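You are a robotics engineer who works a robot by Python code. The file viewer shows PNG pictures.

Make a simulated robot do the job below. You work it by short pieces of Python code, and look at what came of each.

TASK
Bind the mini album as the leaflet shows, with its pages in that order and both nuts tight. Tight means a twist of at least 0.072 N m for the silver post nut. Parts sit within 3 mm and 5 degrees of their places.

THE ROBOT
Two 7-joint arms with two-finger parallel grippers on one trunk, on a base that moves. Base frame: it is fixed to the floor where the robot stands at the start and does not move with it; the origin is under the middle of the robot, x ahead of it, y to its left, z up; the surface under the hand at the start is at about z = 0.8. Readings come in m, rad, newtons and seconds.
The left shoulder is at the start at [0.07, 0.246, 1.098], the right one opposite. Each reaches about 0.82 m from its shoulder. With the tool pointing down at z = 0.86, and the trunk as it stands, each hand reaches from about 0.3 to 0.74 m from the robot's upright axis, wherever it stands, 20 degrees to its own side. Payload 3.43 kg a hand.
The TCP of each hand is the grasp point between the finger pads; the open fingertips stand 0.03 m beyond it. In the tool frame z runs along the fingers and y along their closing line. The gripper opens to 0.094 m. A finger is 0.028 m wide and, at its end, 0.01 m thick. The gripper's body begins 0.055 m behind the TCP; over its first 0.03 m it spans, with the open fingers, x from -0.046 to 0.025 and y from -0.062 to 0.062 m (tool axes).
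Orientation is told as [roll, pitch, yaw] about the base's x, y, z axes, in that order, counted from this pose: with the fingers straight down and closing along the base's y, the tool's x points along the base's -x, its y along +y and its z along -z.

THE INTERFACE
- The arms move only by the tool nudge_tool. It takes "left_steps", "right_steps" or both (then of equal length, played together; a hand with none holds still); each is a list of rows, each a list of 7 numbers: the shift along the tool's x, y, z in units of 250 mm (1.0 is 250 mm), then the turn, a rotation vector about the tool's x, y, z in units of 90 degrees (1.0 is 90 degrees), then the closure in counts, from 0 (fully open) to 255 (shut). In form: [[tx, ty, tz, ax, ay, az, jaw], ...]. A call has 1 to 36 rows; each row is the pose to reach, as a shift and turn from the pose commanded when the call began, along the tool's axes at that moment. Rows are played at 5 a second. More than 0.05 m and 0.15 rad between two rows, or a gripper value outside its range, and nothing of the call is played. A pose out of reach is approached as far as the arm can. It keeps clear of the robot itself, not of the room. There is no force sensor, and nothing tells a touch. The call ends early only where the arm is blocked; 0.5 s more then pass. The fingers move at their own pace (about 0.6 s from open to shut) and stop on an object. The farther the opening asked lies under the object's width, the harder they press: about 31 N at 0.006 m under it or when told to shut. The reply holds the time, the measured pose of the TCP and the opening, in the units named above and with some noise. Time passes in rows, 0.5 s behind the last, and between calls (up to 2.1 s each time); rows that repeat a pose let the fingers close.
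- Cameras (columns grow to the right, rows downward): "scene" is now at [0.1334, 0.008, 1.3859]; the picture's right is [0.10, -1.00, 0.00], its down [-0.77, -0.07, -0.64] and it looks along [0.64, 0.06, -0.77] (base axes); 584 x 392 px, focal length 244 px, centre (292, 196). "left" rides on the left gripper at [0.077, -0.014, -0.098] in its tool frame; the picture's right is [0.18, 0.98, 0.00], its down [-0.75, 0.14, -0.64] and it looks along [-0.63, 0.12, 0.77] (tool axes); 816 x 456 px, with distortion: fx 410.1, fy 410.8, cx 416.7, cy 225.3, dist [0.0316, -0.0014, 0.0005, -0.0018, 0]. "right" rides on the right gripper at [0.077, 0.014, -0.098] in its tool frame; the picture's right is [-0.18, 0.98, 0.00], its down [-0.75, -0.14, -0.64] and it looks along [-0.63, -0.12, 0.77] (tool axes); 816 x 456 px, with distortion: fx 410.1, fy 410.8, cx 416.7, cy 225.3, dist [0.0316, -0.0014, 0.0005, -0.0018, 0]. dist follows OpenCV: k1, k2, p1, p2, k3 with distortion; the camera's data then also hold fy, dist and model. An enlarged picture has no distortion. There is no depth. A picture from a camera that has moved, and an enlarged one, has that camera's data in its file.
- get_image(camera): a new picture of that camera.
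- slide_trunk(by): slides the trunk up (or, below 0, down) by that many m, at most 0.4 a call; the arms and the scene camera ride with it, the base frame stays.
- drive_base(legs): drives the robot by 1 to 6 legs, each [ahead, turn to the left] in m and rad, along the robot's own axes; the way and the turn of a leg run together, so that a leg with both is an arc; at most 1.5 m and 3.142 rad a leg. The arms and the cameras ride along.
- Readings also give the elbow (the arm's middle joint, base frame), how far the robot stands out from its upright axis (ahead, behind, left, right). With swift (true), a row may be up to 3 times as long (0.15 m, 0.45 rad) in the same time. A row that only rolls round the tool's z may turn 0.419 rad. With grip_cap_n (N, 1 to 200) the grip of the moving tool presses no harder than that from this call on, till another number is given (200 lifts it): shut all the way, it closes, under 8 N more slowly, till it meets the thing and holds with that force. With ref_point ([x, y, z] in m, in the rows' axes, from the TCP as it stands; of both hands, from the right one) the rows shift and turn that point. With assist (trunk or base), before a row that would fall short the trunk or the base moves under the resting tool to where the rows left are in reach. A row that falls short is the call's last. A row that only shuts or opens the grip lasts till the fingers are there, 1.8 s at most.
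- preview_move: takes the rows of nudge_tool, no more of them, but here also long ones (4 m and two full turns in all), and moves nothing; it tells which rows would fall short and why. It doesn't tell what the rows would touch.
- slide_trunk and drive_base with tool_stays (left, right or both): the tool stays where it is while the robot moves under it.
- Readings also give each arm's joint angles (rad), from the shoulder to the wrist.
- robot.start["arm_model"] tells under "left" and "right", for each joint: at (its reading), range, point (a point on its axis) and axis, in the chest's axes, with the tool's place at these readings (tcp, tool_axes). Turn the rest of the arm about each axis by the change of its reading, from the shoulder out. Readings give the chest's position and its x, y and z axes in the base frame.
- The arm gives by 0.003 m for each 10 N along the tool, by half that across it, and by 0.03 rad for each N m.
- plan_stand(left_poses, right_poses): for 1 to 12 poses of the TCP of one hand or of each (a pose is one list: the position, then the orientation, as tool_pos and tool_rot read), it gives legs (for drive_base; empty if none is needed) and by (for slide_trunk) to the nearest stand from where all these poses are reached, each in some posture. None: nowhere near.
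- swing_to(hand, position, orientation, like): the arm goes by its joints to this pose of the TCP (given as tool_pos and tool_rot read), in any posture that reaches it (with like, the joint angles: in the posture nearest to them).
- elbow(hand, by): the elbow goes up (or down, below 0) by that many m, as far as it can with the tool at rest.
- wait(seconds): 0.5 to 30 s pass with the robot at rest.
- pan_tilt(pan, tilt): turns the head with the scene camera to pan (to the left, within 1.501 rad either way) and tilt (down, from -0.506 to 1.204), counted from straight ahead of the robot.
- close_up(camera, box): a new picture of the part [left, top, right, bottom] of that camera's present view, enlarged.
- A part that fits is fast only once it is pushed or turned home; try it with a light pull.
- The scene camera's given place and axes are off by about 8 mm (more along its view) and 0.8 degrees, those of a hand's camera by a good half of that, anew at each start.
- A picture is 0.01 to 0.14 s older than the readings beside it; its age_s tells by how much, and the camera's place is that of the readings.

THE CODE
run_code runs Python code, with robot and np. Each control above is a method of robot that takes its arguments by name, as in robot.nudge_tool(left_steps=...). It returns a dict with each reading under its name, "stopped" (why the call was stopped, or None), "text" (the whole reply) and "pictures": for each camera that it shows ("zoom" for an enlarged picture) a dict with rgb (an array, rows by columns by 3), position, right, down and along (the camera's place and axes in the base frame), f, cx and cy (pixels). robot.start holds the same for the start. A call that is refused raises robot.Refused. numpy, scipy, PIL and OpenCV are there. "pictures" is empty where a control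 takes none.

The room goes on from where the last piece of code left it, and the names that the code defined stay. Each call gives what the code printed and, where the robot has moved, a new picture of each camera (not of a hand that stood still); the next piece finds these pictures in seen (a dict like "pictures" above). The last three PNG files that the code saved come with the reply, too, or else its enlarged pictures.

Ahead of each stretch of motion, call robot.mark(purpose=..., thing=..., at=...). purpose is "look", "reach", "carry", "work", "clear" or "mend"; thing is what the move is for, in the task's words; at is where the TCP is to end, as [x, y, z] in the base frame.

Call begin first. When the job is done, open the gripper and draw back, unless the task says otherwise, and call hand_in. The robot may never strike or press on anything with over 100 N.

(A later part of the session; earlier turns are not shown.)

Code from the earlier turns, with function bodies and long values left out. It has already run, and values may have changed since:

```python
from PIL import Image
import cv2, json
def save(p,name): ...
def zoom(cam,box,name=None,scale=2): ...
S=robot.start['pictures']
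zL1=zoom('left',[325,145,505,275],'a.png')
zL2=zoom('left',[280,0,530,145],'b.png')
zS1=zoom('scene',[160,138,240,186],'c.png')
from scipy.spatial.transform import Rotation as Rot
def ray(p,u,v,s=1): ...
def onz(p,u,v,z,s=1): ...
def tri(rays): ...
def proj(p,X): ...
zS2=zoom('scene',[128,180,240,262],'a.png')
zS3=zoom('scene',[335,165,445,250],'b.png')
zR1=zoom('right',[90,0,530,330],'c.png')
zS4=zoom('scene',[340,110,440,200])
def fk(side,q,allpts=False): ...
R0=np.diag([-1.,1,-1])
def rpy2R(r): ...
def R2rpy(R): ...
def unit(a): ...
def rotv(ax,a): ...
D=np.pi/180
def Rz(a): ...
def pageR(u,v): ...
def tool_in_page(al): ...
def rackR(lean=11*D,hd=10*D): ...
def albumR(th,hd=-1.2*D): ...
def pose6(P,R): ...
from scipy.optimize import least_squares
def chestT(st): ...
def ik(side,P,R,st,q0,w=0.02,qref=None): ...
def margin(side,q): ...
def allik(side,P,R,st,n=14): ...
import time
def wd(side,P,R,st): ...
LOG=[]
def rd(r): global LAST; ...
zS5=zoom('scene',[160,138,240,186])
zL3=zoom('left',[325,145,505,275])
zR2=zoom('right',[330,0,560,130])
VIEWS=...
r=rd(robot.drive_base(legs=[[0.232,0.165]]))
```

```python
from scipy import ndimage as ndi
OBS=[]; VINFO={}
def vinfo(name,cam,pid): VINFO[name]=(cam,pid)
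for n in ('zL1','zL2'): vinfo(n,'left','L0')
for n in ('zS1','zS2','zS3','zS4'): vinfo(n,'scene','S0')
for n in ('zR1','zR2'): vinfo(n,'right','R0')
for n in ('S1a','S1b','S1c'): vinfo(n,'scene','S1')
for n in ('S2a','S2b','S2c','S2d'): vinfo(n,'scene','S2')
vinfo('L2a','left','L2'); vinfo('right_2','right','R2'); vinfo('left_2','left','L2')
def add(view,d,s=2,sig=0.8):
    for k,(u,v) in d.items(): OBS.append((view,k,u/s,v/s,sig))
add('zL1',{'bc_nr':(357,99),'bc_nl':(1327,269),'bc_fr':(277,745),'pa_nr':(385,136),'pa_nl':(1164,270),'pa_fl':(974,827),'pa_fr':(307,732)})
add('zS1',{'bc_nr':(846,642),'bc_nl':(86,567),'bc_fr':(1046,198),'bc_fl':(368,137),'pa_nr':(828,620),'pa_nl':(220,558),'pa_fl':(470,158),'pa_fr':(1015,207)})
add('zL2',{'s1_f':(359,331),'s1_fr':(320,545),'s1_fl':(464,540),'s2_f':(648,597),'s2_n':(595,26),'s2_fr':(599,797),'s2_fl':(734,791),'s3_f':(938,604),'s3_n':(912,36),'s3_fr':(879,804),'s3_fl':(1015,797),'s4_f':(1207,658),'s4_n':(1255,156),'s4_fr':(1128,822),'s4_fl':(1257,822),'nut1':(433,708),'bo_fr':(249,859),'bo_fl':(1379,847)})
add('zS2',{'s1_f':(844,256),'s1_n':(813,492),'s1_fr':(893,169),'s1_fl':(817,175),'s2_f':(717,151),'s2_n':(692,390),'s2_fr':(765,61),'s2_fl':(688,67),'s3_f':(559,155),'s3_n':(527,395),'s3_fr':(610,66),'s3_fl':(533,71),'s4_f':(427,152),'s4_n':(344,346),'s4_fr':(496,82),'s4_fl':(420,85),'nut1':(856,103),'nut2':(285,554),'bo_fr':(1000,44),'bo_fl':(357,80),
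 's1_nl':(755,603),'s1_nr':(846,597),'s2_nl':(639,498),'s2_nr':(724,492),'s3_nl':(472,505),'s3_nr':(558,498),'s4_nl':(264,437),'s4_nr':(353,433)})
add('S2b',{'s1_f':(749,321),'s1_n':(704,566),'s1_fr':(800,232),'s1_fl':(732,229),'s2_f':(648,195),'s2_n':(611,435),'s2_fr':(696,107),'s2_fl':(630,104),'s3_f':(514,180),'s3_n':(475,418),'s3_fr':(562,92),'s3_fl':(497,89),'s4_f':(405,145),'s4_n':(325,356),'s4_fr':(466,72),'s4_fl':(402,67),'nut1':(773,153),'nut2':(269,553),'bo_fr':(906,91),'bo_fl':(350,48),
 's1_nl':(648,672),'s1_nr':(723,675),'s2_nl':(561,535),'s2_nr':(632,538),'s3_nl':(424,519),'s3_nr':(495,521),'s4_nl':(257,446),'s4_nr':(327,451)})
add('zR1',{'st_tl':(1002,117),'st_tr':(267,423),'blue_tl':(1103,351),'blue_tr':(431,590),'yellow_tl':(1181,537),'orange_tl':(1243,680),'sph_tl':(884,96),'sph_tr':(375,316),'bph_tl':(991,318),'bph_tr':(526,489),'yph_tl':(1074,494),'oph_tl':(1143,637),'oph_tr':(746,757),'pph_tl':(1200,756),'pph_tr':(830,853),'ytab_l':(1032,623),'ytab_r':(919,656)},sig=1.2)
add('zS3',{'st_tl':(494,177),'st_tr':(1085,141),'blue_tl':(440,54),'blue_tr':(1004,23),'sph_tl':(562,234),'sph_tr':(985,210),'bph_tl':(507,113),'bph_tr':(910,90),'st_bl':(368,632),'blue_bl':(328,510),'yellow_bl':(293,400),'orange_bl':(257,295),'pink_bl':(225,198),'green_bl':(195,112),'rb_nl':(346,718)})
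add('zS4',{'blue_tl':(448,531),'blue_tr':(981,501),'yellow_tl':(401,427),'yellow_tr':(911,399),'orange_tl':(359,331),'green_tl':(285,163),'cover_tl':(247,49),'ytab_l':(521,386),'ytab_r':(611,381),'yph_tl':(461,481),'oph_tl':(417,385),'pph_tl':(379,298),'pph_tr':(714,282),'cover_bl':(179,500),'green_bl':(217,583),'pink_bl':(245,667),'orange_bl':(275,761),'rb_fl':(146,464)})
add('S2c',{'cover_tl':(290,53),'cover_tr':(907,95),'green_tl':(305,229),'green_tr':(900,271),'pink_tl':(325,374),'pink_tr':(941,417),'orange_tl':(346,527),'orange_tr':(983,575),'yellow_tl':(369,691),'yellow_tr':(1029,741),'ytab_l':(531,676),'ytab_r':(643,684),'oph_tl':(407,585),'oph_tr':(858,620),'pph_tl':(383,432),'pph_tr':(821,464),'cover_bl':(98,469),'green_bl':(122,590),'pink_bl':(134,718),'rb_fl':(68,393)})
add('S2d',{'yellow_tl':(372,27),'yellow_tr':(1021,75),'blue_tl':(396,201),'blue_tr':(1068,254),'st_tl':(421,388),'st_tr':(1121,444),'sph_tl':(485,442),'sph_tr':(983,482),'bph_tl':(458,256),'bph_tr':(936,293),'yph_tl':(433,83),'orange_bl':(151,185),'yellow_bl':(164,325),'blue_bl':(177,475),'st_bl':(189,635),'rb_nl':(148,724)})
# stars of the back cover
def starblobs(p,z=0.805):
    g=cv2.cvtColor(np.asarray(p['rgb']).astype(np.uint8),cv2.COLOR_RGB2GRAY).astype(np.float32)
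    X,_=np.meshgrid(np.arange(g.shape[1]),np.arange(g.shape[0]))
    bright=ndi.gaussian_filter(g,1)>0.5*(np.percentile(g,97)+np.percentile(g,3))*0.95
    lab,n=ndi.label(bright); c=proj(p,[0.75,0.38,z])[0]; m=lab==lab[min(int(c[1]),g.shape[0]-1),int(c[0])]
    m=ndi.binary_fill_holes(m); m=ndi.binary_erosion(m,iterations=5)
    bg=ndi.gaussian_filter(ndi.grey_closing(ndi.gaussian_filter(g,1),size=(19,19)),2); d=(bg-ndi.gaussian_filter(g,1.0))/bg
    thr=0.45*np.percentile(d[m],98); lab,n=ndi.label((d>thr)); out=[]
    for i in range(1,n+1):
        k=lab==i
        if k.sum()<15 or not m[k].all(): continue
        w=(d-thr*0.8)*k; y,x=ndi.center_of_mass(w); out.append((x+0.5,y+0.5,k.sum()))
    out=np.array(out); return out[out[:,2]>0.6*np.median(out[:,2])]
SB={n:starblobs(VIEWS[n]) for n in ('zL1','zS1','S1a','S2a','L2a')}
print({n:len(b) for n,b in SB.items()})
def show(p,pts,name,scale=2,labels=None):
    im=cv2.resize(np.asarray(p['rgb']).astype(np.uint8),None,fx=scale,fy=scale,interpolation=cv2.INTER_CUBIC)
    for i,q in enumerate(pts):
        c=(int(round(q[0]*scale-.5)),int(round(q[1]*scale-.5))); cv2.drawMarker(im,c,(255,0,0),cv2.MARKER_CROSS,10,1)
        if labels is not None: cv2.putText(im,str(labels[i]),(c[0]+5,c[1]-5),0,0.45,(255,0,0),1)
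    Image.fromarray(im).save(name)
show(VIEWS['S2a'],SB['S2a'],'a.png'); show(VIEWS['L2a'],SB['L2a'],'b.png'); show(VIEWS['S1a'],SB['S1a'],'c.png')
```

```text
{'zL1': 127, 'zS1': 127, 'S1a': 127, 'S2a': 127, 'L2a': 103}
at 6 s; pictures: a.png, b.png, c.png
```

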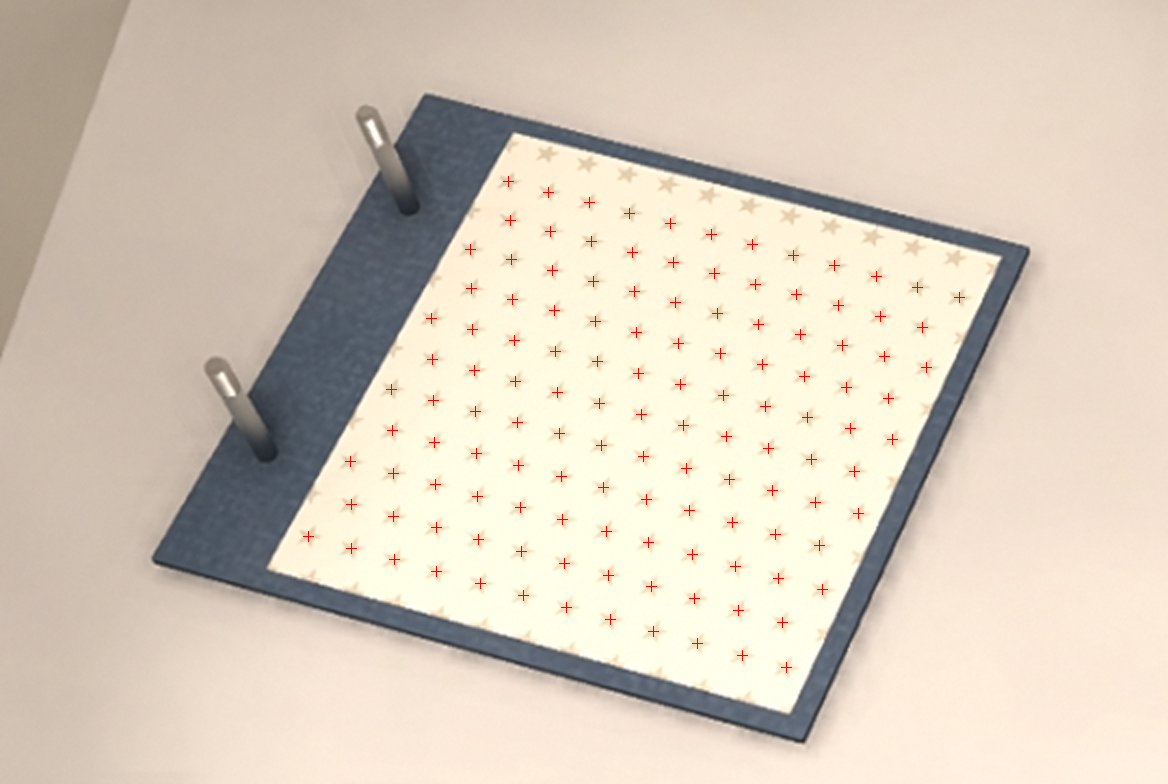

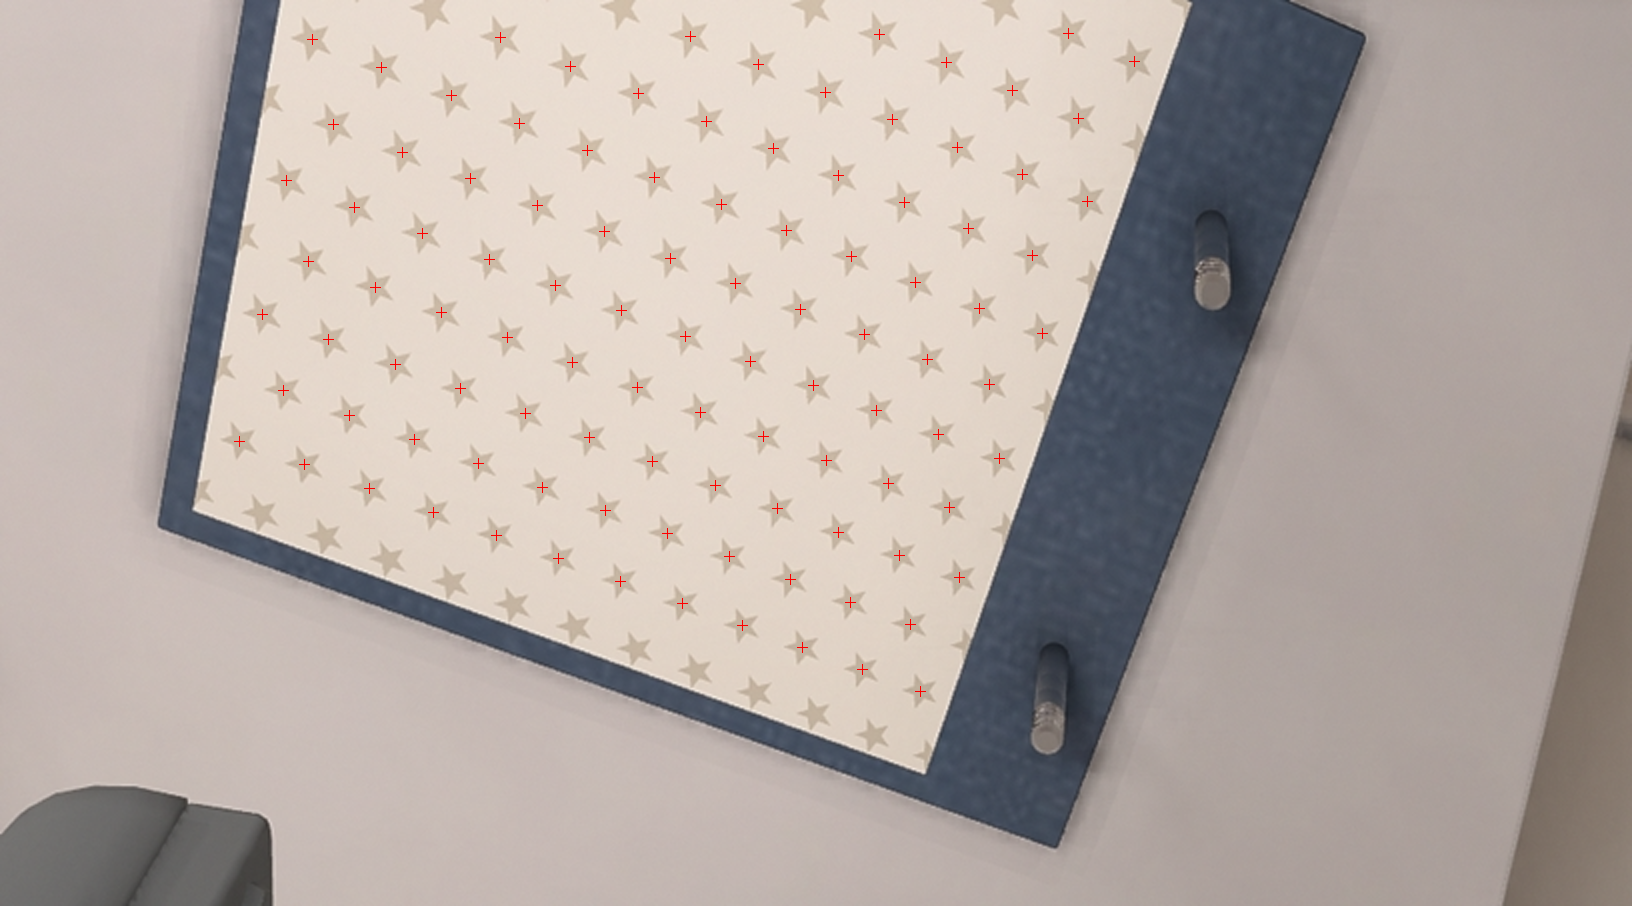

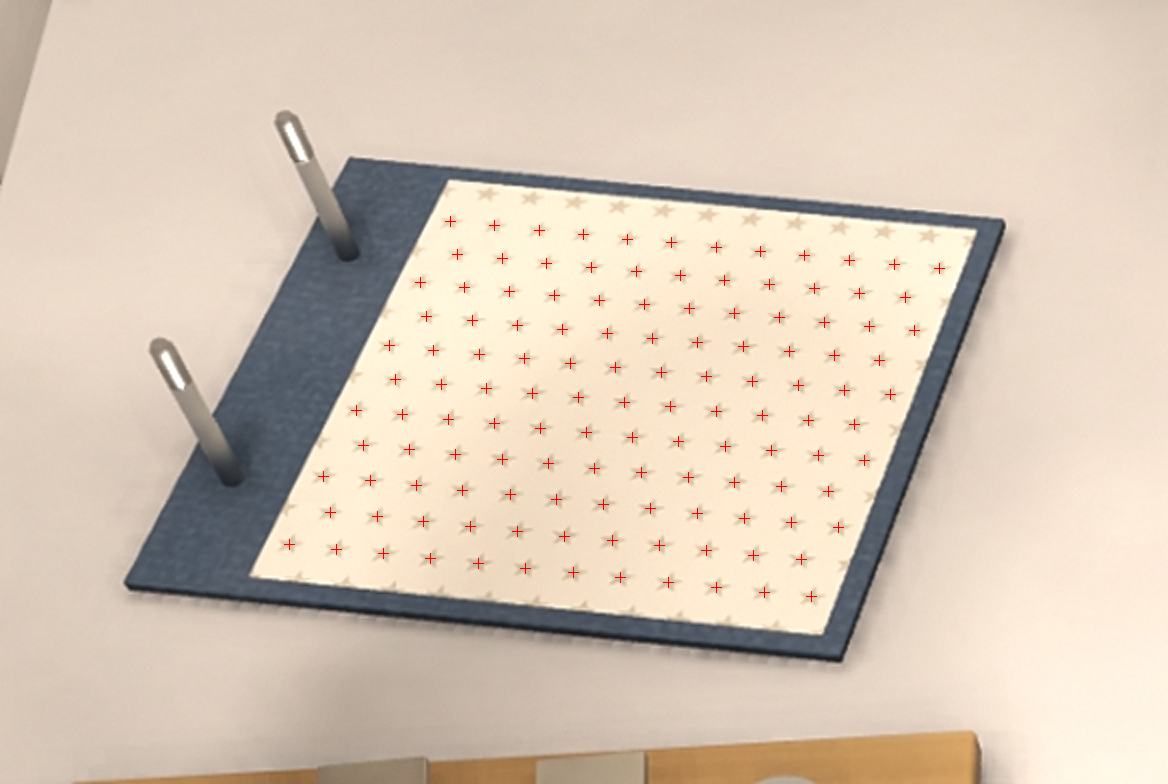

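```python
add('S2a',{'bc_nr':(804,738),'bc_nl':(152,558),'bc_fr':(1030,248),'bc_fl':(426,94),'pa_nr':(790,713),'pa_nl':(268,569),'pa_fl':(513,132),'pa_fr':(1002,257)})
add('S1a',{'bc_nr':(843,656),'bc_nl':(125,583),'bc_fr':(1005,220),'bc_fl':(351,157),'pa_nr':(823,634),'pa_nl':(251,575),'pa_fl':(449,180),'pa_fr':(977,230)})
add('L2a',{'bc_nl':(1366,38),'bc_fr':(158,525),'bc_fl':(1057,848),'pa_fl':(926,774),'pa_fr':(193,511)})
def obs(view,name):
    for o in OBS:
        if o[0]==view and o[1]==name: return o[2:4]
# star grid indices: album coordinates from paper corners (paper 0.15 x 0.145 nominal)
STAR={}
for n,b in SB.items():
    if n=='L2a': ks=['bc_nl','pa_fl','pa_fr','bc_fl','bc_fr']
    else: ks=['pa_nl','pa_nr','pa_fl','pa_fr']
    ref={'pa_nl':(0,0),'pa_nr':(0.1445,0),'pa_fl':(0,0.149),'pa_fr':(0.1445,0.149),'bc_nl':(-0.030,-0.0055),'bc_fl':(-0.030,0.1545),'bc_fr':(0.150,0.1545)}
    H,_=cv2.findHomography(np.array([obs(n,k) for k in ks]),np.array([ref[k] for k in ks]))
    STAR[n]=cv2.perspectiveTransform(b[None,:,:2].astype(float),H)[0]
a=STAR['zL1']; print(np.unique(np.round(a[:,0],3)),np.unique(np.round(a[:,1],3)))
```

```text
[0.006 0.012 0.018 0.024 0.03  0.036 0.042 0.048 0.054 0.06  0.066 0.072 0.078 0.084 0.09  0.096 0.102 0.108 0.109 0.114 0.115 0.121 0.127 0.133 0.139] [0.012 0.024 0.036 0.048 0.049 0.06  0.061 0.073 0.085 0.097 0.109 0.121 0.133]
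at 6 s; pictures: none, as the robot has not moved
```

```python
SOBS=[]
for n,a in STAR.items():
    i=np.round(a[:,0]/0.00603); j=np.round(a[:,1]/0.0121)
    for k in range(len(a)): SOBS.append((n,i[k],j[k],SB[n][k,0],SB[n][k,1]))
CAL={c:np.zeros(6) for c in ('scene','left','right')}; PN={}; PTS={}
GRID=np.array([0.68,0.452,0.805,-1.2*D,0.012])
def camM(p): 
    M=np.stack([p['right'],p['down'],p['along']],1).astype(float); U,_,Vt=np.linalg.svd(M); return U@Vt
def corr(p,cal,noise=None):
    M=camM(p); pos=np.array(p['position'])+M@cal[:3]; M2=M@Rot.from_rotvec(cal[3:]).as_matrix()
    if noise is not None: pos=pos+noise[:3]; M2=Rot.from_rotvec(noise[3:]).as_matrix()@M2
    q=dict(p); q['position']=pos; q['right'],q['down'],q['along']=M2.T; return q
def cv_(name): cam,pid=VINFO[name]; return corr(VIEWS[name],CAL[cam],PN.get(pid))
def gridpts(g,i,j):
    v=np.array([np.cos(g[3]),np.sin(g[3]),0]);u=np.array([np.sin(g[3]),-np.cos(g[3]),0])
    return g[:3]+np.outer(np.array(i)*g[4]/2,u)+np.outer(np.array(j)*g[4],v)
EXTRA=[]
def BA(sn=0.0007,sr=0.001,verbose=True):
    global GRID
    names=sorted({o[1] for o in OBS if len({VINFO[x[0]][1] for x in OBS if x[1]==o[1]})>=2})
    O=[o for o in OBS if o[1] in names]; pids=sorted({VINFO[o[0]][1] for o in O}|{VINFO[o[0]][1] for o in SOBS})
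    for k in names:
        if k not in PTS: PTS[k]=tri([ray(cv_(o[0]),o[2],o[3]) for o in O if o[1]==k])[0]
    cams=['scene','left','right']
    x0=np.r_[np.concatenate([CAL[c] for c in cams]),np.concatenate([PN.get(p,np.zeros(6)) for p in pids]),GRID,np.concatenate([PTS[k] for k in names])]
    idx={k:i for i,k in enumerate(names)}; views=sorted({o[0] for o in O}|{o[0] for o in SOBS})
    byv={v:(np.array([idx[o[1]] for o in O if o[0]==v],int),np.array([o[2:] for o in O if o[0]==v]).reshape(-1,3),np.array([o[1:] for o in SOBS if o[0]==v]).reshape(-1,4)) for v in views}
    def unpack(x):
        cal={c:x[6*i:6*i+6] for i,c in enumerate(cams)}; pn={p:x[18+6*i:24+6*i] for i,p in enumerate(pids)}; k=18+6*len(pids)
        return cal,pn,x[k:k+5],x[k+5:].reshape(-1,3)
    def f(x,det=False):
        cal,pn,g,P=unpack(x); r=[];dd={}
        for v in views:
            cam,pid=VINFO[v]; p=corr(VIEWS[v],cal[cam],pn[pid]); ii,uv,so=byv[v]
            if len(ii): e=(proj(p,P[ii])-uv[:,:2]); r.append((e/uv[:,2:]).ravel()); dd[v]=(ii,e)
            if len(so): e=(proj(p,gridpts(g,so[:,0],so[:,1]))-so[:,2:]); r.append(e.ravel()/0.6); dd[v+'*']=(None,e)
        for c in cams:
            s=1 if c=='scene' else 0.55
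            r.append(cal[c]/np.array([.005,.005,.008,.008,.008,.008])/s)
        for p in pids: r.append(pn[p]/np.array([sn]*3+[sr]*3))
        for ex in EXTRA: r.append(np.atleast_1d(ex({k:P[i] for k,i in idx.items()},cal,pn)))
        return dd if det else np.concatenate(r)
    s=least_squares(f,x0,loss='soft_l1',f_scale=2.0,x_scale=0.001,max_nfev=25)
    cal,pn,g,P=unpack(s.x); CAL.update(cal); PN.update(pn); GRID=g.copy()
    for k in names: PTS[k]=P[idx[k]].copy()
    cov=np.linalg.inv(s.jac.T@s.jac); sd=np.sqrt(np.diag(cov))
    if verbose:
        for i,c in enumerate(cams): print(c,CAL[c]*1000,'+-',np.round(sd[6*i:6*i+6]*1000,1))
        for p in pids: print(p,np.round(PN[p]*1000,2))
        k=18+6*len(pids); print('grid',g,sd[k:k+5]*1000)
        for v,(ii,e) in f(s.x,True).items():
            n=np.linalg.norm(e,axis=1); print(v,round(np.sqrt((n**2).mean()),2),[(names[ii[k]],round(n[k],1)) for k in np.where(n>2)[0]] if ii is not None else '',end=' | ')
        print()
EXTRA.append(lambda P,c,n: np.array([P[k][2]-P['bo_fr'][2] for k in ('bo_fl',)]+[P['rb_nl'][2]-P['rb_fl'][2]]+[P[a][2]-P[b][2] for a,b in (('st_tl','st_tr'),('blue_tl','blue_tr'),('yellow_tl','yellow_tr'),('s1_nl','s1_fl'),('s1_nr','s1_fr'))])/0.0004)
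t=time.time(); BA(); print(time.time()-t)
for k,v in PTS.items(): print(k,v)
```

```text
scene [ 0.3613  3.2839  0.3024 10.3819  6.1984 -6.6012] +- [2.3 1.9 2.8 0.8 1.5 2.1]
left [-3.4087 -2.1904  3.3282  2.11    3.4837 10.3609] +- [2.1 1.9 2.6 1.2 2.  2. ]
right [ 2.7481  2.8041 -3.9923  2.1298 -2.6549 -3.6463] +- [2.4 2.1 2.8 3.5 3.3 2.8]
L0 [-0.28 -0.33 -0.02  0.34  0.53 -0.9 ]
L2 [ 0.24  0.17 -0.12  0.04 -0.34  0.71]
R0 [ 0.09  0.15  0.18 -0.19  0.14  0.05]
S0 [ 0.01 -0.08 -0.01 -0.12 -0.2  -0.03]
S1 [-0.18  0.05  0.01  0.28  0.21  0.15]
S2 [ 0.12  0.03 -0.02 -0.24 -0.2  -0.11]
grid [ 0.6786  0.4495  0.8055 -0.0297  0.012 ] [2.3804 2.2052 2.8596 2.4516 0.0401]
L2a 0.34 [] | L2a* 0.08  | S1a 0.58 [] | S1a* 0.09  | S2a 0.41 [] | S2a* 0.1  | S2b 0.4 [] | S2c 0.25 [] | S2d 0.32 [] | zL1 0.66 [] | zL1* 0.11  | zL2 0.27 [] | zR1 0.76 [] | zS1 0.41 [] | zS1* 0.1  | zS2 0.3 [] | zS3 0.38 [] | zS4 0.49 [] | 
6.513657331466675
bc_fl [0.8334 0.4746 0.8048]
bc_fr [0.828  0.295  0.8048]
bc_nl [0.6739 0.4794 0.8047]
bc_nr [0.6694 0.2999 0.8038]
blue_bl [ 0.5415 -0.1572  0.8178]
blue_tl [ 0.5695 -0.151   0.9821]
blue_tr [ 0.5974 -0.3002  0.9821]
bo_fl [0.6053 0.4656 0.8094]
bo_fr [0.6437 0.2595 0.8094]
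bph_tl [ 0.567  -0.1723  0.9656]
bph_tr [ 0.5877 -0.2809  0.9649]
cover_bl [ 0.7489 -0.1119  0.8236]
cover_tl [ 0.783  -0.1069  0.9961]
green_bl [ 0.7122 -0.1259  0.816 ]
green_tl [ 0.7382 -0.1189  0.9829]
nut1 [0.6013 0.2923 0.8233]
nut2 [0.4253 0.3977 0.8217]
oph_tl [ 0.6522 -0.1567  0.965 ]
oph_tr [ 0.6685 -0.2614  0.9709]
orange_bl [ 0.6273 -0.1418  0.8157]
orange_tl [ 0.6539 -0.135   0.9825]
pa_fl [0.8268 0.4452 0.8055]
pa_fr [0.8226 0.3011 0.8055]
pa_nl [0.6787 0.4491 0.8058]
pa_nr [0.6748 0.3055 0.8051]
pink_bl [ 0.6689 -0.1336  0.8179]
pph_tl [ 0.6948 -0.1489  0.9646]
pph_tr [ 0.7152 -0.2573  0.9646]
rb_fl [ 0.7825 -0.1021  0.811 ]
rb_nl [ 0.4735 -0.158   0.811 ]
s1_f [0.5399 0.2766 0.824 ]
s1_fl [0.5707 0.2953 0.8235]
s1_fr [0.5757 0.272  0.8234]
s1_n [0.4582 0.2595 0.8237]
s1_nl [0.4225 0.2638 0.8236]
s1_nr [0.4274 0.2405 0.8233]
s2_f [0.573  0.3265 0.8286]
s2_fl [0.603  0.3453 0.8325]
s2_fr [0.6086 0.3224 0.8318]
s2_n [0.4917 0.3082 0.8181]
s2_nl [0.4569 0.3121 0.814 ]
s2_nr [0.4625 0.2899 0.8119]
s3_f [0.5656 0.374  0.8291]
s3_fl [0.5958 0.3934 0.8326]
s3_fr [0.6013 0.3705 0.8322]
s3_n [0.4847 0.3547 0.8185]
s3_nl [0.4499 0.358  0.814 ]
s3_nr [0.4558 0.3361 0.8118]
s4_f [0.5714 0.4229 0.8182]
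s4_fl [0.6021 0.4409 0.8136]
s4_fr [0.6069 0.4179 0.8123]
s4_n [0.4894 0.4075 0.8291]
s4_nl [0.4547 0.4128 0.8329]
s4_nr [0.4596 0.3905 0.831 ]
sph_tl [ 0.5246 -0.18    0.966 ]
sph_tr [ 0.5454 -0.289   0.9648]
st_bl [ 0.4984 -0.1647  0.8184]
st_tl [ 0.5275 -0.1592  0.9815]
st_tr [ 0.5556 -0.3087  0.9815]
yellow_bl [ 0.5852 -0.1502  0.8153]
yellow_tl [ 0.6121 -0.1431  0.982 ]
yellow_tr [ 0.6403 -0.2925  0.982 ]
yph_tl [ 0.6097 -0.1645  0.965 ]
ytab_l [ 0.6202 -0.175   0.993 ]
ytab_r [ 0.625  -0.2003  0.9929]
at 6 s; pictures: none, as the robot has not moved
```

```python
def cur(side,r=None):
    r=r or LAST; return np.array(r[side+'_tool_pos'],float),rpy2R(r[side+'_tool_rot'])
def stand(r=None):
    r=r or LAST; c=r['chest position']; return (c[0],c[1],r['robot x, y, heading'][2],c[2]-1.0983)
CMD={s:cur(s) for s in ('left','right')}; JAW={'left':0,'right':0}
def cnt(g): return float(np.clip(255*(1-g/0.094),0,255))
def rv(R): return Rot.from_matrix(R).as_rotvec()
def dense(wps,v=0.04,w=0.13,rnd=1.2):
    # wps: (P,R,jaw[,speed factor]) ; returns dense samples, 1/20 row apart, corners rounded
    Ps=[];Qs=[];Js=[]
    for a,b in zip(wps[:-1],wps[1:]):
        k=b[3] if len(b)>3 else 1.0
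        d=rv(a[1].T@b[1]); T=max(np.linalg.norm(np.array(b[0])-a[0])/(v*k),np.linalg.norm(d)/(w*k),0.05); n=max(1,int(round(T*20)))
        for i in range(n):
            s=i/n; Ps.append(np.array(a[0])*(1-s)+np.array(b[0])*s); Qs.append(Rot.from_matrix(a[1]@Rot.from_rotvec(d*s).as_matrix()).as_quat()); Js.append(a[2]*(1-s)+b[2]*s)
    e=wps[-1]; Ps.append(np.array(e[0],float)); Qs.append(Rot.from_matrix(e[1]).as_quat()); Js.append(e[2])
    Qs=np.array(Qs)
    for i in range(1,len(Qs)):
        if Qs[i]@Qs[i-1]<0: Qs[i]*=-1
    A=np.c_[np.array(Ps),Qs,Js]; h=int(rnd*20)
    if h>0:
        A=np.r_[np.repeat(A[:1],2*h,0),A,np.repeat(A[-1:],2*h,0)]; k=np.hanning(2*h+1); k/=k.sum()
        A=np.stack([np.convolve(A[:,i],k,'valid') for i in range(8)],1)
    return A
def sample(A,n):
    out=[]
    for i in range(1,n+1):
        s=(len(A)-1)*i/n; k=min(int(s),len(A)-2); a=A[k]+(A[k+1]-A[k])*(s-k)
        out.append((a[:3],Rot.from_quat(a[3:7]).as_matrix(),float(np.clip(a[7],0,255))))
    return out
def mkpath(side,wps,n=None,**kw):
    A=dense([(CMD[side][0],CMD[side][1],JAW[side])]+list(wps),**kw)
    return sample(A,n or max(1,int(np.ceil((len(A)-1)/20))))
def torows(side,poses):
    P0,Rc=CMD[side]; return [[float(x) for x in np.r_[Rc.T@(P-P0)/0.25,rv(Rc.T@R)/(np.pi/2)]]+[int(round(j))] for P,R,j in poses]
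def padto(side,p,n,front=False):
    if len(p)>=n: return p
    return ([(CMD[side][0],CMD[side][1],JAW[side])]*(n-len(p))+p) if front else p+[p[-1]]*(n-len(p))
def preview(left=None,right=None):
    kw={}; n=max(len(left or []),len(right or []))
    if left: kw['left_steps']=torows('left',padto('left',left,n))
    if right: kw['right_steps']=torows('right',padto('right',right,n))
    r=robot.preview_move(**kw); print('preview',n,'rows:',r['text']); return r
def play(left=None,right=None,quiet=False,**kw):
    n=max(len(left or []),len(right or [])); ps={}
    if left: ps['left']=padto('left',left,n)
    if right: ps['right']=padto('right',right,n)
    for i in range(0,n,36):
        a={s+'_steps':torows(s,p[i:i+36]) for s,p in ps.items()}
        r=rd(robot.nudge_tool(**a,**kw))
        for s,p in ps.items():
            e=p[i:i+36][-1]; CMD[s]=(e[0].copy(),e[1].copy()); JAW[s]=e[2]
        if r['stopped']: print('STOPPED',r['stopped'],r['text']); raise RuntimeError('stopped')
    if not quiet:
        for s in ps:
            P,R=cur(s); print(s,'t',r['time_s'],'pos',P,'err mm',np.round((P-CMD[s][0])*1000,1),'rot mrad',np.round(rv(R@CMD[s][1].T)*1000,1),'gap',r[s+'_finger_gap'],'q',np.round(r[s+'_joint angles'],2),'el',r[s+'_elbow'])
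    return r
def simq(side,poses,q=None,step=4):
    q=np.array(LAST[side+'_joint angles'] if q is None else q,float)
    for i,(P,R,j) in enumerate(poses):
        q,e,el=ik(side,P,R,stand(),q,w=0.02)
        if i%step==0 or i==len(poses)-1 or e>1e-3: print(i,np.round(P,3),np.round(q,2),'el',np.round(el,2),'e',round(e,4))
    return q
AL=20*D; TIP=tool_in_page(AL); RK=rackR(9.6*D,10.6*D)
TOP={'blue':[0.5835,-0.2256,0.982],'yellow':[0.6262,-0.2178,0.982],'orange':[0.668,-0.2097,0.982],'pink':[0.710,-0.2017,0.982],'green':[0.7523,-0.1936,0.982],'cover':[0.7977,-0.1855,0.996]}
GU,GV=-0.012,-0.028   # TCP in the page frame, from the middle of its outer edge
def page_grip(name,dn=0.0015): return np.array(TOP[name])+RK@np.array([GU,GV,dn]),RK@TIP
Pg,Rg=page_grip('orange'); Ppre=Pg+RK[:,0]*0.07
Pc,Rc_=CMD['right']
wR=[(Pc+(Ppre+[0,0,.03]-Pc)*s, Rz(-s*(2*np.pi-(R2rpy(Rg)[2]-R2rpy(Rc_)[2])))@Rc_ ,cnt(0.094-0.068*s)) for s in (0.2,0.4,0.6,0.8)]+[(Ppre,Rg,cnt(0.026))]
pR=mkpath('right',wR,w=0.145); print(len(pR)); qR=simq('right',pR)
def strip_frame(k):
    f,n=PTS[k+'_f'],PTS[k+'_n']; a=unit(f-n); y=unit(np.cross([0,0,1],a)); return (f+n)/2,np.stack([a,y,np.cross(a,y)],1)
def strip_grip(k,off,depth=0.006):
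    c,F=strip_frame(k); return c+F@np.array([off,0,0.03-depth]),F@R0
Ps,Rs=strip_grip('s1',0)
pL=mkpath('left',[(Ps+[0.07,0.04,0.17],Rs,cnt(0.05)),(Ps+[0,0,0.05],Rs,cnt(0.038))],n=len(pR)); qL=simq('left',pL)
preview(left=pL,right=pR);
```

```text
36
0 [ 0.805 -0.036  1.197] [ 2.22  0.49  1.08  1.38  1.55  1.88 -2.98] el [ 0.58 -0.29  1.38] e 0.0
4 [ 0.792 -0.058  1.182] [ 2.16  0.61  1.17  1.51  1.43  1.91 -2.41] el [ 0.58 -0.32  1.36] e 0.0
8 [ 0.777 -0.082  1.167] [ 2.1   0.74  1.25  1.64  1.31  1.95 -1.82] el [ 0.57 -0.35  1.34] e 0.0
12 [ 0.762 -0.106  1.152] [ 2.06  0.85  1.29  1.75  1.25  1.96 -1.24] el [ 0.56 -0.38  1.32] e 0.0
16 [ 0.747 -0.131  1.136] [ 2.04  0.96  1.3   1.85  1.21  1.97 -0.67] el [ 0.55 -0.4   1.31] e 0.0
20 [ 0.732 -0.155  1.121] [ 2.01  1.07  1.3   1.94  1.17  1.97 -0.11] el [ 0.53 -0.42  1.29] e 0.0
24 [ 0.717 -0.179  1.106] [1.99 1.18 1.31 2.03 1.12 1.97 0.44] el [ 0.51 -0.44  1.28] e 0.0
28 [ 0.702 -0.202  1.086] [1.94 1.28 1.31 2.06 1.13 1.96 0.94] el [ 0.49 -0.46  1.26] e 0.0
32 [ 0.688 -0.225  1.054] [1.84 1.41 1.31 2.01 1.3  1.87 1.34] el [ 0.46 -0.48  1.24] e 0.0
35 [ 0.681 -0.236  1.039] [1.79 1.47 1.31 2.   1.39 1.8  1.52] el [ 0.45 -0.48  1.23] e 0.0
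0 [0.641 0.441 1.281] [ 2.51  1.02  1.06  1.59 -0.21 -2.39  1.41] el [0.34 0.52 1.36] e 0.0
4 [0.635 0.429 1.257] [ 2.42  1.08  1.14  1.69 -0.27 -2.37  1.47] el [0.33 0.53 1.34] e 0.0
8 [0.62  0.403 1.205] [ 2.27  1.18  1.25  1.89 -0.41 -2.26  1.53] el [0.33 0.55 1.31] e 0.0
12 [0.606 0.376 1.153] [ 2.12  1.23  1.3   2.05 -0.57 -2.12  1.56] el [0.32 0.55 1.29] e 0.0
16 [0.592 0.35  1.1  ] [ 1.99  1.25  1.31  2.18 -0.74 -1.97  1.59] el [0.33 0.55 1.27] e 0.0
20 [0.577 0.323 1.048] [ 1.88  1.24  1.28  2.27 -0.93 -1.82  1.62] el [0.33 0.55 1.26] e 0.0
24 [0.556 0.301 0.996] [ 1.77  1.22  1.22  2.35 -1.13 -1.68  1.67] el [0.34 0.55 1.24] e 0.0
28 [0.527 0.284 0.946] [ 1.66  1.2   1.13  2.41 -1.36 -1.56  1.74] el [0.35 0.55 1.23] e 0.0
32 [0.502 0.27  0.903] [ 1.56  1.16  1.06  2.43 -1.57 -1.47  1.81] el [0.36 0.55 1.21] e 0.0
35 [0.499 0.268 0.898] [ 1.55  1.15  1.05  2.43 -1.59 -1.46  1.82] el [0.36 0.55 1.21] e 0.0
preview 36 rows: right hand would fall short: row 24, 25, 26, 27, 28, 29, 30, 31, 32, 33, 34, 35, 36 (row 24: joint 7 at its end (1 is at the shoulder); short by 0.004 m and 2.88 rad; another posture of the arm reaches the last pose; with assist the robot looks for a place from which the rows are in reach)
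at 6 s; pictures: scene
```

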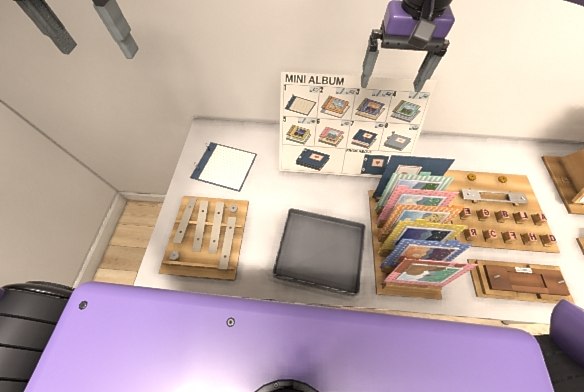

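```python
def torows(side,poses):
    P0,Rc=CMD[side]; out=[]; prev=np.zeros(3)
    for P,R,j in poses:
        w=rv(Rc.T@R); n=np.linalg.norm(w)
        if n>1e-6:
            w=min([w*(n+2*np.pi*k)/n for k in (-1,0,1)],key=lambda c:np.linalg.norm(c-prev))
        prev=w; out.append([float(x) for x in np.r_[Rc.T@(P-P0)/0.25,w/(np.pi/2)]]+[int(round(j))])
    return out
preview(left=pL,right=pR);
ALB_HD=GRID[3]
add('zL1',{'postN':(1221,549),'postF':(1098,866)}); add('zS1',{'postN':(151,329),'postF':(306,103)}); add('L2a',{'postN':(1212,294),'postF':(1047,739)}); add('S2a',{'postN':(215,364),'postF':(366,113)});add('S1a',{'postN':(161,345),'postF':(286,117)})
for k in ('postN','postF'):
    PTS[k],e=tri([ray(cv_(o[0]),o[2],o[3]) for o in OBS if o[1]==k]); print(k,PTS[k],np.round(e,4))
PM=(PTS['postN']+PTS['postF'])/2
HOLE_U=-0.156
def page_at(Hmid,th,hd=None):
    F=albumR(th,ALB_HD if hd is None else hd); return np.array(Hmid)+F@np.array([GU-HOLE_U,GV,0.0015]),F@TIP
Pa,Ra=page_at(PM+[0,0,0.015],15*D)
sv=dict(CMD),dict(JAW)
CMD['right']=(Pg,Rg); JAW['right']=255
def carry_wps(Pg,Rg,Pa,Ra):
    u,v=RK[:,0],RK[:,1]
    P1=Pg+u*0.05; P2=Pg+u*0.085+v*0.19
    d=rv(Rg.T@Ra); Rm=Rg@Rot.from_rotvec(d*0.55).as_matrix()
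    P3=np.array([Pa[0]-0.04,0.17,1.04])
    return [(P1,Rg,255,0.5),(P2,Rg,255),(P3,Rm,255),(Pa+[0,0,0.03],Ra,255),(Pa,Ra,255,0.5)]
pc=mkpath('right',carry_wps(Pg,Rg,Pa,Ra)); print(len(pc)); simq('right',pc,q=qR,step=2)
CMD.update(sv[0]); JAW.update(sv[1])
```

```text
preview 36 rows: every row is in reach
postN [0.7112 0.4645 0.8451] [0.0005 0.0003 0.0001 0.0002 0.0002]
postF [0.7949 0.4618 0.8453] [0.0004 0.0002 0.0002 0.     0.0003]
27
0 [ 0.67  -0.238  0.972] [1.68 1.48 1.23 2.01 1.4  1.59 1.56] el [ 0.44 -0.48  1.22] e 0.0
2 [ 0.676 -0.237  1.006] [1.73 1.48 1.27 2.01 1.4  1.7  1.54] el [ 0.44 -0.48  1.23] e 0.0
4 [ 0.67  -0.187  1.029] [1.75 1.39 1.31 2.07 1.43 1.68 1.7 ] el [ 0.47 -0.47  1.24] e 0.0
6 [ 0.658 -0.11   1.043] [1.75 1.2  1.35 2.12 1.48 1.58 1.96] el [ 0.51 -0.45  1.25] e 0.0
8 [ 0.651 -0.039  1.053] [1.73 1.01 1.4  2.08 1.54 1.49 2.19] el [ 0.56 -0.41  1.25] e 0.0
10 [0.658 0.012 1.05 ] [1.66 0.91 1.42 2.   1.68 1.3  2.43] el [ 0.58 -0.39  1.24] e 0.0
12 [0.665 0.063 1.047] [1.8  0.78 1.2  1.94 2.   0.95 2.62] el [ 0.59 -0.36  1.27] e 0.0
14 [0.673 0.113 1.044] [1.91 0.62 1.02 1.88 2.43 0.61 2.68] el [ 0.6  -0.32  1.3 ] e 0.0
16 [0.68  0.164 1.039] [1.82 0.52 1.05 1.83 2.62 0.37 2.82] el [ 0.62 -0.29  1.28] e 0.0
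18 [0.691 0.209 1.012] [1.64 0.43 1.12 1.74 2.75 0.13 2.92] el [ 0.63 -0.26  1.23] e 0.0
20 [0.702 0.253 0.981] [ 1.41  0.32  1.24  1.6   2.85 -0.07  2.97] el [ 0.63 -0.23  1.17] e 0.0
22 [0.714 0.297 0.949] [ 1.15  0.18  1.42  1.41  2.86 -0.22  3.  ] el [ 0.61 -0.19  1.11] e 0.0002
24 [0.721 0.325 0.915] [ 0.88  0.04  1.65  1.2   2.81 -0.21  2.86] el [ 0.56 -0.16  1.04] e 0.0
26 [0.721 0.325 0.899] [ 0.82  0.02  1.71  1.15  2.75 -0.16  2.82] el [ 0.55 -0.15  1.03] e 0.0
at 6 s; pictures: scene
```

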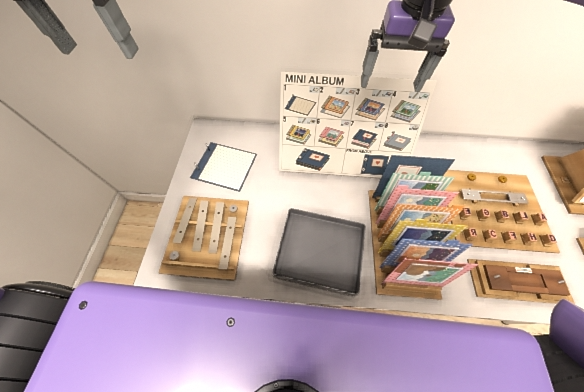

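```python
def track(side,poses,q,w):
    qs=[];es=[]
    for P,R,j in poses:
        q,e,el=ik(side,P,R,stand(),q,w=w); qs.append(q);es.append(e)
    return np.array(qs),max(es),el
for ald in (0,10,20,35):
    TIP=tool_in_page(ald*D)
    Pg,Rg=page_grip('orange'); Pa,Ra=page_at(PM+[0,0,0.015],15*D)
    CMD['right']=(Pg,Rg); JAW['right']=255
    pc=mkpath('right',carry_wps(Pg,Rg,Pa,Ra),n=50)
    for q0 in ([1.7,1.4,1.2,2.0,1.4,1.6,1.5],[1.7,1.4,1.2,2.0,-0.7,-1.6,-0.9]):
        q0,e,_=ik('right',Pg,Rg,stand(),q0)
        for w in (0,0.02):
            qs,e,el=track('right',pc,q0,w)
            print(ald,w,'start',np.round(q0,2),'end',np.round(qs[-1],2),'maxstep',np.round(np.abs(np.diff(qs,axis=0)).max(),2),'min margin',round(min(margin('right',q) for q in qs),2),'e',round(e,4),np.round(el,2))
CMD.update(sv[0]); JAW.update(sv[1])
```

```text
0 0 start [1.76 1.35 1.16 2.09 1.05 1.78 1.72] end [ 0.97 -0.02  1.6   0.92  2.62  0.41  2.83] maxstep 0.36 min margin 0.0 e 0.0141 [ 0.57 -0.14  1.07]
0 0.02 start [1.76 1.35 1.16 2.09 1.05 1.78 1.72] end [ 0.96 -0.02  1.62  0.92  2.58  0.41  2.85] maxstep 0.29 min margin 0.07 e 0.0 [ 0.57 -0.14  1.06]
0 0 start [ 1.77  1.35  1.15  2.09 -0.99 -1.78 -0.31] end [ 0.91 -0.02  1.72  0.92 -0.56 -0.44  0.04] maxstep 0.07 min margin 0.38 e 0.0 [ 0.56 -0.14  1.05]
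0 0.02 start [ 1.77  1.35  1.15  2.09 -0.99 -1.78 -0.31] end [ 1.   -0.02  1.56  0.92 -0.21 -0.4  -0.17] maxstep 0.07 min margin 0.38 e 0.0 [ 0.58 -0.14  1.07]
10 0 start [1.73 1.42 1.19 2.06 1.22 1.67 1.65] end [0.92 0.02 1.62 1.07 2.69 0.1  2.87] maxstep 0.3 min margin 0.0 e 0.0037 [ 0.57 -0.15  1.05]
10 0.02 start [1.73 1.42 1.19 2.06 1.22 1.67 1.65] end [0.92 0.02 1.62 1.07 2.7  0.1  2.87] maxstep 0.23 min margin 0.03 e 0.0 [ 0.57 -0.15  1.05]
10 0 start [ 1.74  1.42  1.17  2.06 -0.91 -1.67 -0.48] end [ 0.86  0.02  1.71  1.07 -0.87 -0.13  0.17] maxstep 0.07 min margin 0.4 e 0.0 [ 0.56 -0.15  1.04]
10 0.02 start [ 1.74  1.42  1.17  2.06 -0.91 -1.67 -0.48] end [ 0.89  0.02  1.67  1.07 -0.69 -0.11  0.03] maxstep 0.07 min margin 0.4 e 0.0 [ 0.56 -0.15  1.05]
20 0 start [1.69 1.48 1.2  2.01 1.4  1.58 1.56] end [ 0.85  0.02  1.66  1.15  2.64 -0.18  2.98] maxstep 0.21 min margin 0.0 e 0.0022 [ 0.55 -0.15  1.04]
20 0.02 start [1.69 1.48 1.2  2.01 1.4  1.58 1.56] end [ 0.82  0.02  1.71  1.15  2.75 -0.16  2.82] maxstep 0.19 min margin 0.0 e 0.0015 [ 0.55 -0.15  1.03]
20 0 start [ 1.71  1.48  1.18  2.01 -0.8  -1.58 -0.65] end [ 1.16 -0.02  1.21  1.15 -1.    0.41  0.54] maxstep 0.09 min margin 0.38 e 0.0 [ 0.59 -0.14  1.1 ]
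20 0.02 start [ 1.71  1.48  1.18  2.01 -0.8  -1.58 -0.65] end [ 0.94  0.02  1.52  1.15 -0.83  0.24  0.11] maxstep 0.09 min margin 0.4 e 0.0 [ 0.57 -0.15  1.06]
35 0 start [1.63 1.53 1.21 1.92 1.7  1.49 1.38] end [ 0.69 -0.05  1.78  1.17  2.57 -0.51  3.  ] maxstep 0.17 min margin 0.0 e 0.0147 [ 0.52 -0.14  1.01]
35 0.02 start [1.63 1.53 1.21 1.92 1.7  1.49 1.38] end [ 0.5  -0.12  2.05  1.17  2.58 -0.38  2.6 ] maxstep 0.15 min margin 0.0 e 0.0147 [ 0.48 -0.13  0.98]
35 0 start [ 1.66  1.53  1.18  1.92 -0.58 -1.49 -0.9 ] end [ 1.24 -0.14  1.03  1.17 -0.71  0.85  0.24] maxstep 0.12 min margin 0.26 e 0.0 [ 0.59 -0.1   1.12]
35 0.02 start [ 1.66  1.53  1.18  1.92 -0.58 -1.49 -0.9 ] end [ 0.88 -0.03  1.53  1.17 -0.83  0.64 -0.16] maxstep 0.12 min margin 0.37 e 0.0 [ 0.55 -0.14  1.04]
at 6 s; pictures: none, as the robot has not moved
```

```python
AL=25*D; TIP=tool_in_page(AL); GU,GV=-0.005,-0.028
Pg,Rg=page_grip('orange'); Phigh=Pg+RK[:,0]*0.115
q1,e,el=ik('right',Phigh,Rg,stand(),[1.8,1.3,1.2,2.0,-0.6,-1.8,-0.7]); print(Phigh,q1,e,el)
q0=np.array(LAST['right_joint angles']); c,Rc=chestT(stand())
for s in np.linspace(0,1,11):
    P,T,pts,_=fk('right',q0+(q1-q0)*s,True); P=Rc@P+c; T=Rc@T
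    print(round(s,1),P,'z',np.round(T[:,2],2),'cam',P+T@[0.077,0.014,-0.098])
```

```text
[ 0.6897 -0.2341  1.0907] [ 1.9306  1.4633  1.2832  1.9403 -0.4343 -1.9064 -0.4546] 5.6444445173214766e-12 [ 0.4471 -0.4832  1.2412]
0.0 [ 0.8053 -0.0371  1.1965] z [ 0. -0. -1.] cam [ 0.7271 -0.0359  1.2945]
0.1 [ 0.8803 -0.0557  1.1951] z [ 0.38  0.05 -0.93] cam [ 0.7711 -0.0559  1.2567]
0.2 [ 0.9367 -0.0606  1.2178] z [ 0.67  0.17 -0.73] cam [ 0.8132 -0.0693  1.2375]
0.3 [ 0.964  -0.0544  1.2539] z [ 0.82  0.35 -0.46] cam [ 0.8422 -0.0767  1.2338]
0.4 [ 0.9578 -0.0426  1.2889] z [ 0.8   0.56 -0.2 ] cam [ 0.8505 -0.0822  1.2373]
0.5 [ 0.9215 -0.032   1.3086] z [ 0.64  0.76 -0.03] cam [ 0.8374 -0.0918  1.2372]
0.6 [ 0.8654 -0.0302  1.3023] z [0.39 0.92 0.01] cam [ 0.8091 -0.1121  1.2258]
0.7 [ 0.8035 -0.0447  1.2672] z [ 0.13  0.99 -0.12] cam [ 0.7756 -0.1482  1.2022]
0.8 [ 0.7491 -0.0819  1.2097] z [-0.09  0.93 -0.36] cam [ 0.7457 -0.202   1.1736]
0.9 [ 0.7108 -0.1456  1.1445] z [-0.21  0.73 -0.65] cam [ 0.7233 -0.2702  1.152 ]
1.0 [ 0.6897 -0.2341  1.0907] z [-0.23  0.39 -0.89] cam [ 0.7058 -0.3442  1.1485]
at 6 s; pictures: none, as the robot has not moved
```

```python
robot.mark(purpose='reach',thing='orange page',at=[float(x) for x in Pg])
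r=rd(robot.swing_to(hand='right',position=[float(x) for x in Phigh],orientation=[float(x) for x in R2rpy(Rg)],like=[float(x) for x in q1]))
print(r['text'])
CMD['right']=(Phigh.copy(),Rg.copy())
P,R=cur('right'); print((P-Phigh)*1000,rv(R@Rg.T)*1000)
```

```text
time_s: 10.4
left_tool_pos: [0.6416, 0.4418, 1.2817]
left_tool_rot: [-0.001, -0.001, 0.165]
left_finger_gap: 0.0939
left_joint angles: [2.96, 0.613, 0.267, 1.585, -0.045, -1.861, 0.817]
left_elbow: [0.3048, 0.4446, 1.4608]
right_tool_pos: [0.6894, -0.2342, 1.0912]
right_tool_rot: [0.182, -0.433, 1.682]
right_finger_gap: 0.0941
right_joint angles: [2.063, 1.464, 1.15, 1.948, -0.429, -1.895, -0.464]
right_elbow: [0.448, -0.4837, 1.2464]
trunk travel left (down, up): [-0.808, 0.032]
robot x, y, heading: [0.2346, 0.0191, 0.166]
stands out: [0.533, 0.272, 0.479, 0.597]
chest position: [0.2342, 0.0193, 1.2258]
chest axes: [[0.9862, 0.1657, -0.0001], [-0.1657, 0.9862, 0.0], [0.0001, 0.0, 1.0]]
head pan, tilt: [0.096, 1.098]
[-0.3284 -0.0803  0.4903] [ 3.4167 -1.9097  2.7627]
at 10 s; pictures: scene, right
```

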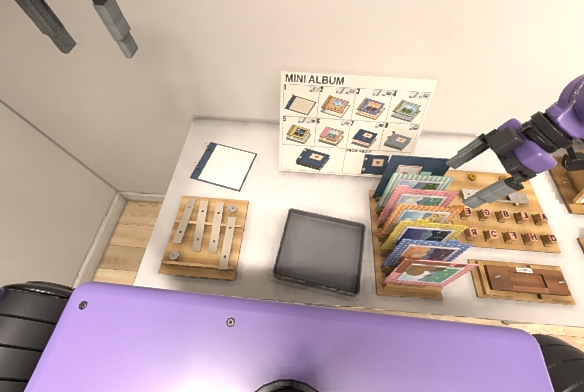

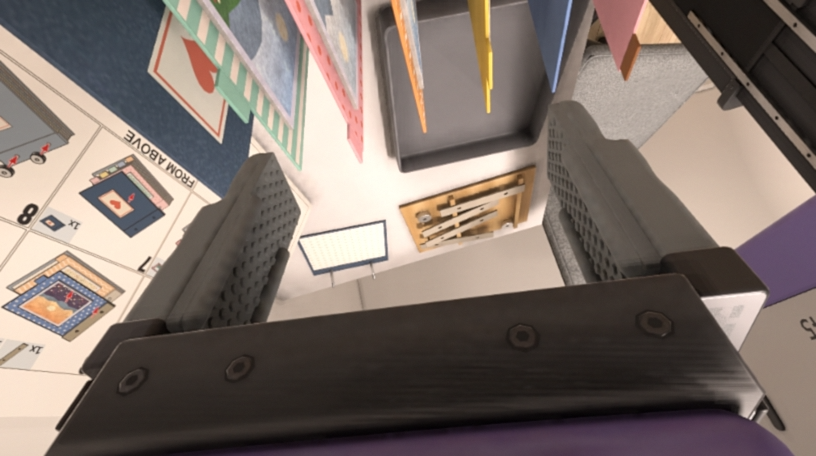

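```python
VIEWS['R3']=seen['right']; VIEWS['S3']=seen['scene']
VIEWS['R3a']=zoom('right',[280,155,545,300],'a.png'); vinfo('R3a','right','R3')
VIEWS['R3b']=zoom('right',[200,0,650,210],'b.png'); vinfo('R3b','right','R3')
VIEWS['S3a']=zoom('scene',[435,130,555,215],'c.png'); vinfo('S3a','scene','S3')
P,R=cur('right'); p=seen['right']; print(R.T@(p['position']-P), R.T@camM(p))
for k,rr in (('R0',robot.start),('L0',robot.start)):
    s='right' if k[0]=='R' else 'left'; P,R=cur(s,rr); p=VIEWS[k]; print(R.T@(p['position']-P), R.T@camM(p))
for k in ('right','left'):
    P,R=cur(k,LOG[2]); p=VIEWS[k+'_2']; print(R.T@(p['position']-P), R.T@camM(p))
```

```text
[ 0.0769  0.0135 -0.0972] [[-0.186  -0.7547 -0.6292]
 [ 0.9825 -0.1416 -0.1207]
 [ 0.002  -0.6406  0.7678]]
[ 0.0779  0.0138 -0.0964] [[-0.1837 -0.7531 -0.6317]
 [ 0.983  -0.1415 -0.1172]
 [-0.0012 -0.6425  0.7663]]
[ 0.0746 -0.0136 -0.0978] [[ 0.1843 -0.7537 -0.6309]
 [ 0.9829  0.1404  0.1194]
 [-0.0014 -0.6421  0.7666]]
[ 0.0778  0.0123 -0.098 ] [[-0.1834 -0.7541 -0.6306]
 [ 0.983  -0.141  -0.1173]
 [-0.0004 -0.6415  0.7672]]
[ 0.0757 -0.0151 -0.0984] [[ 0.184  -0.7548 -0.6297]
 [ 0.9829  0.1402  0.1192]
 [-0.0017 -0.6409  0.7677]]
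at 10 s; pictures: a.png, b.png, c.png
```

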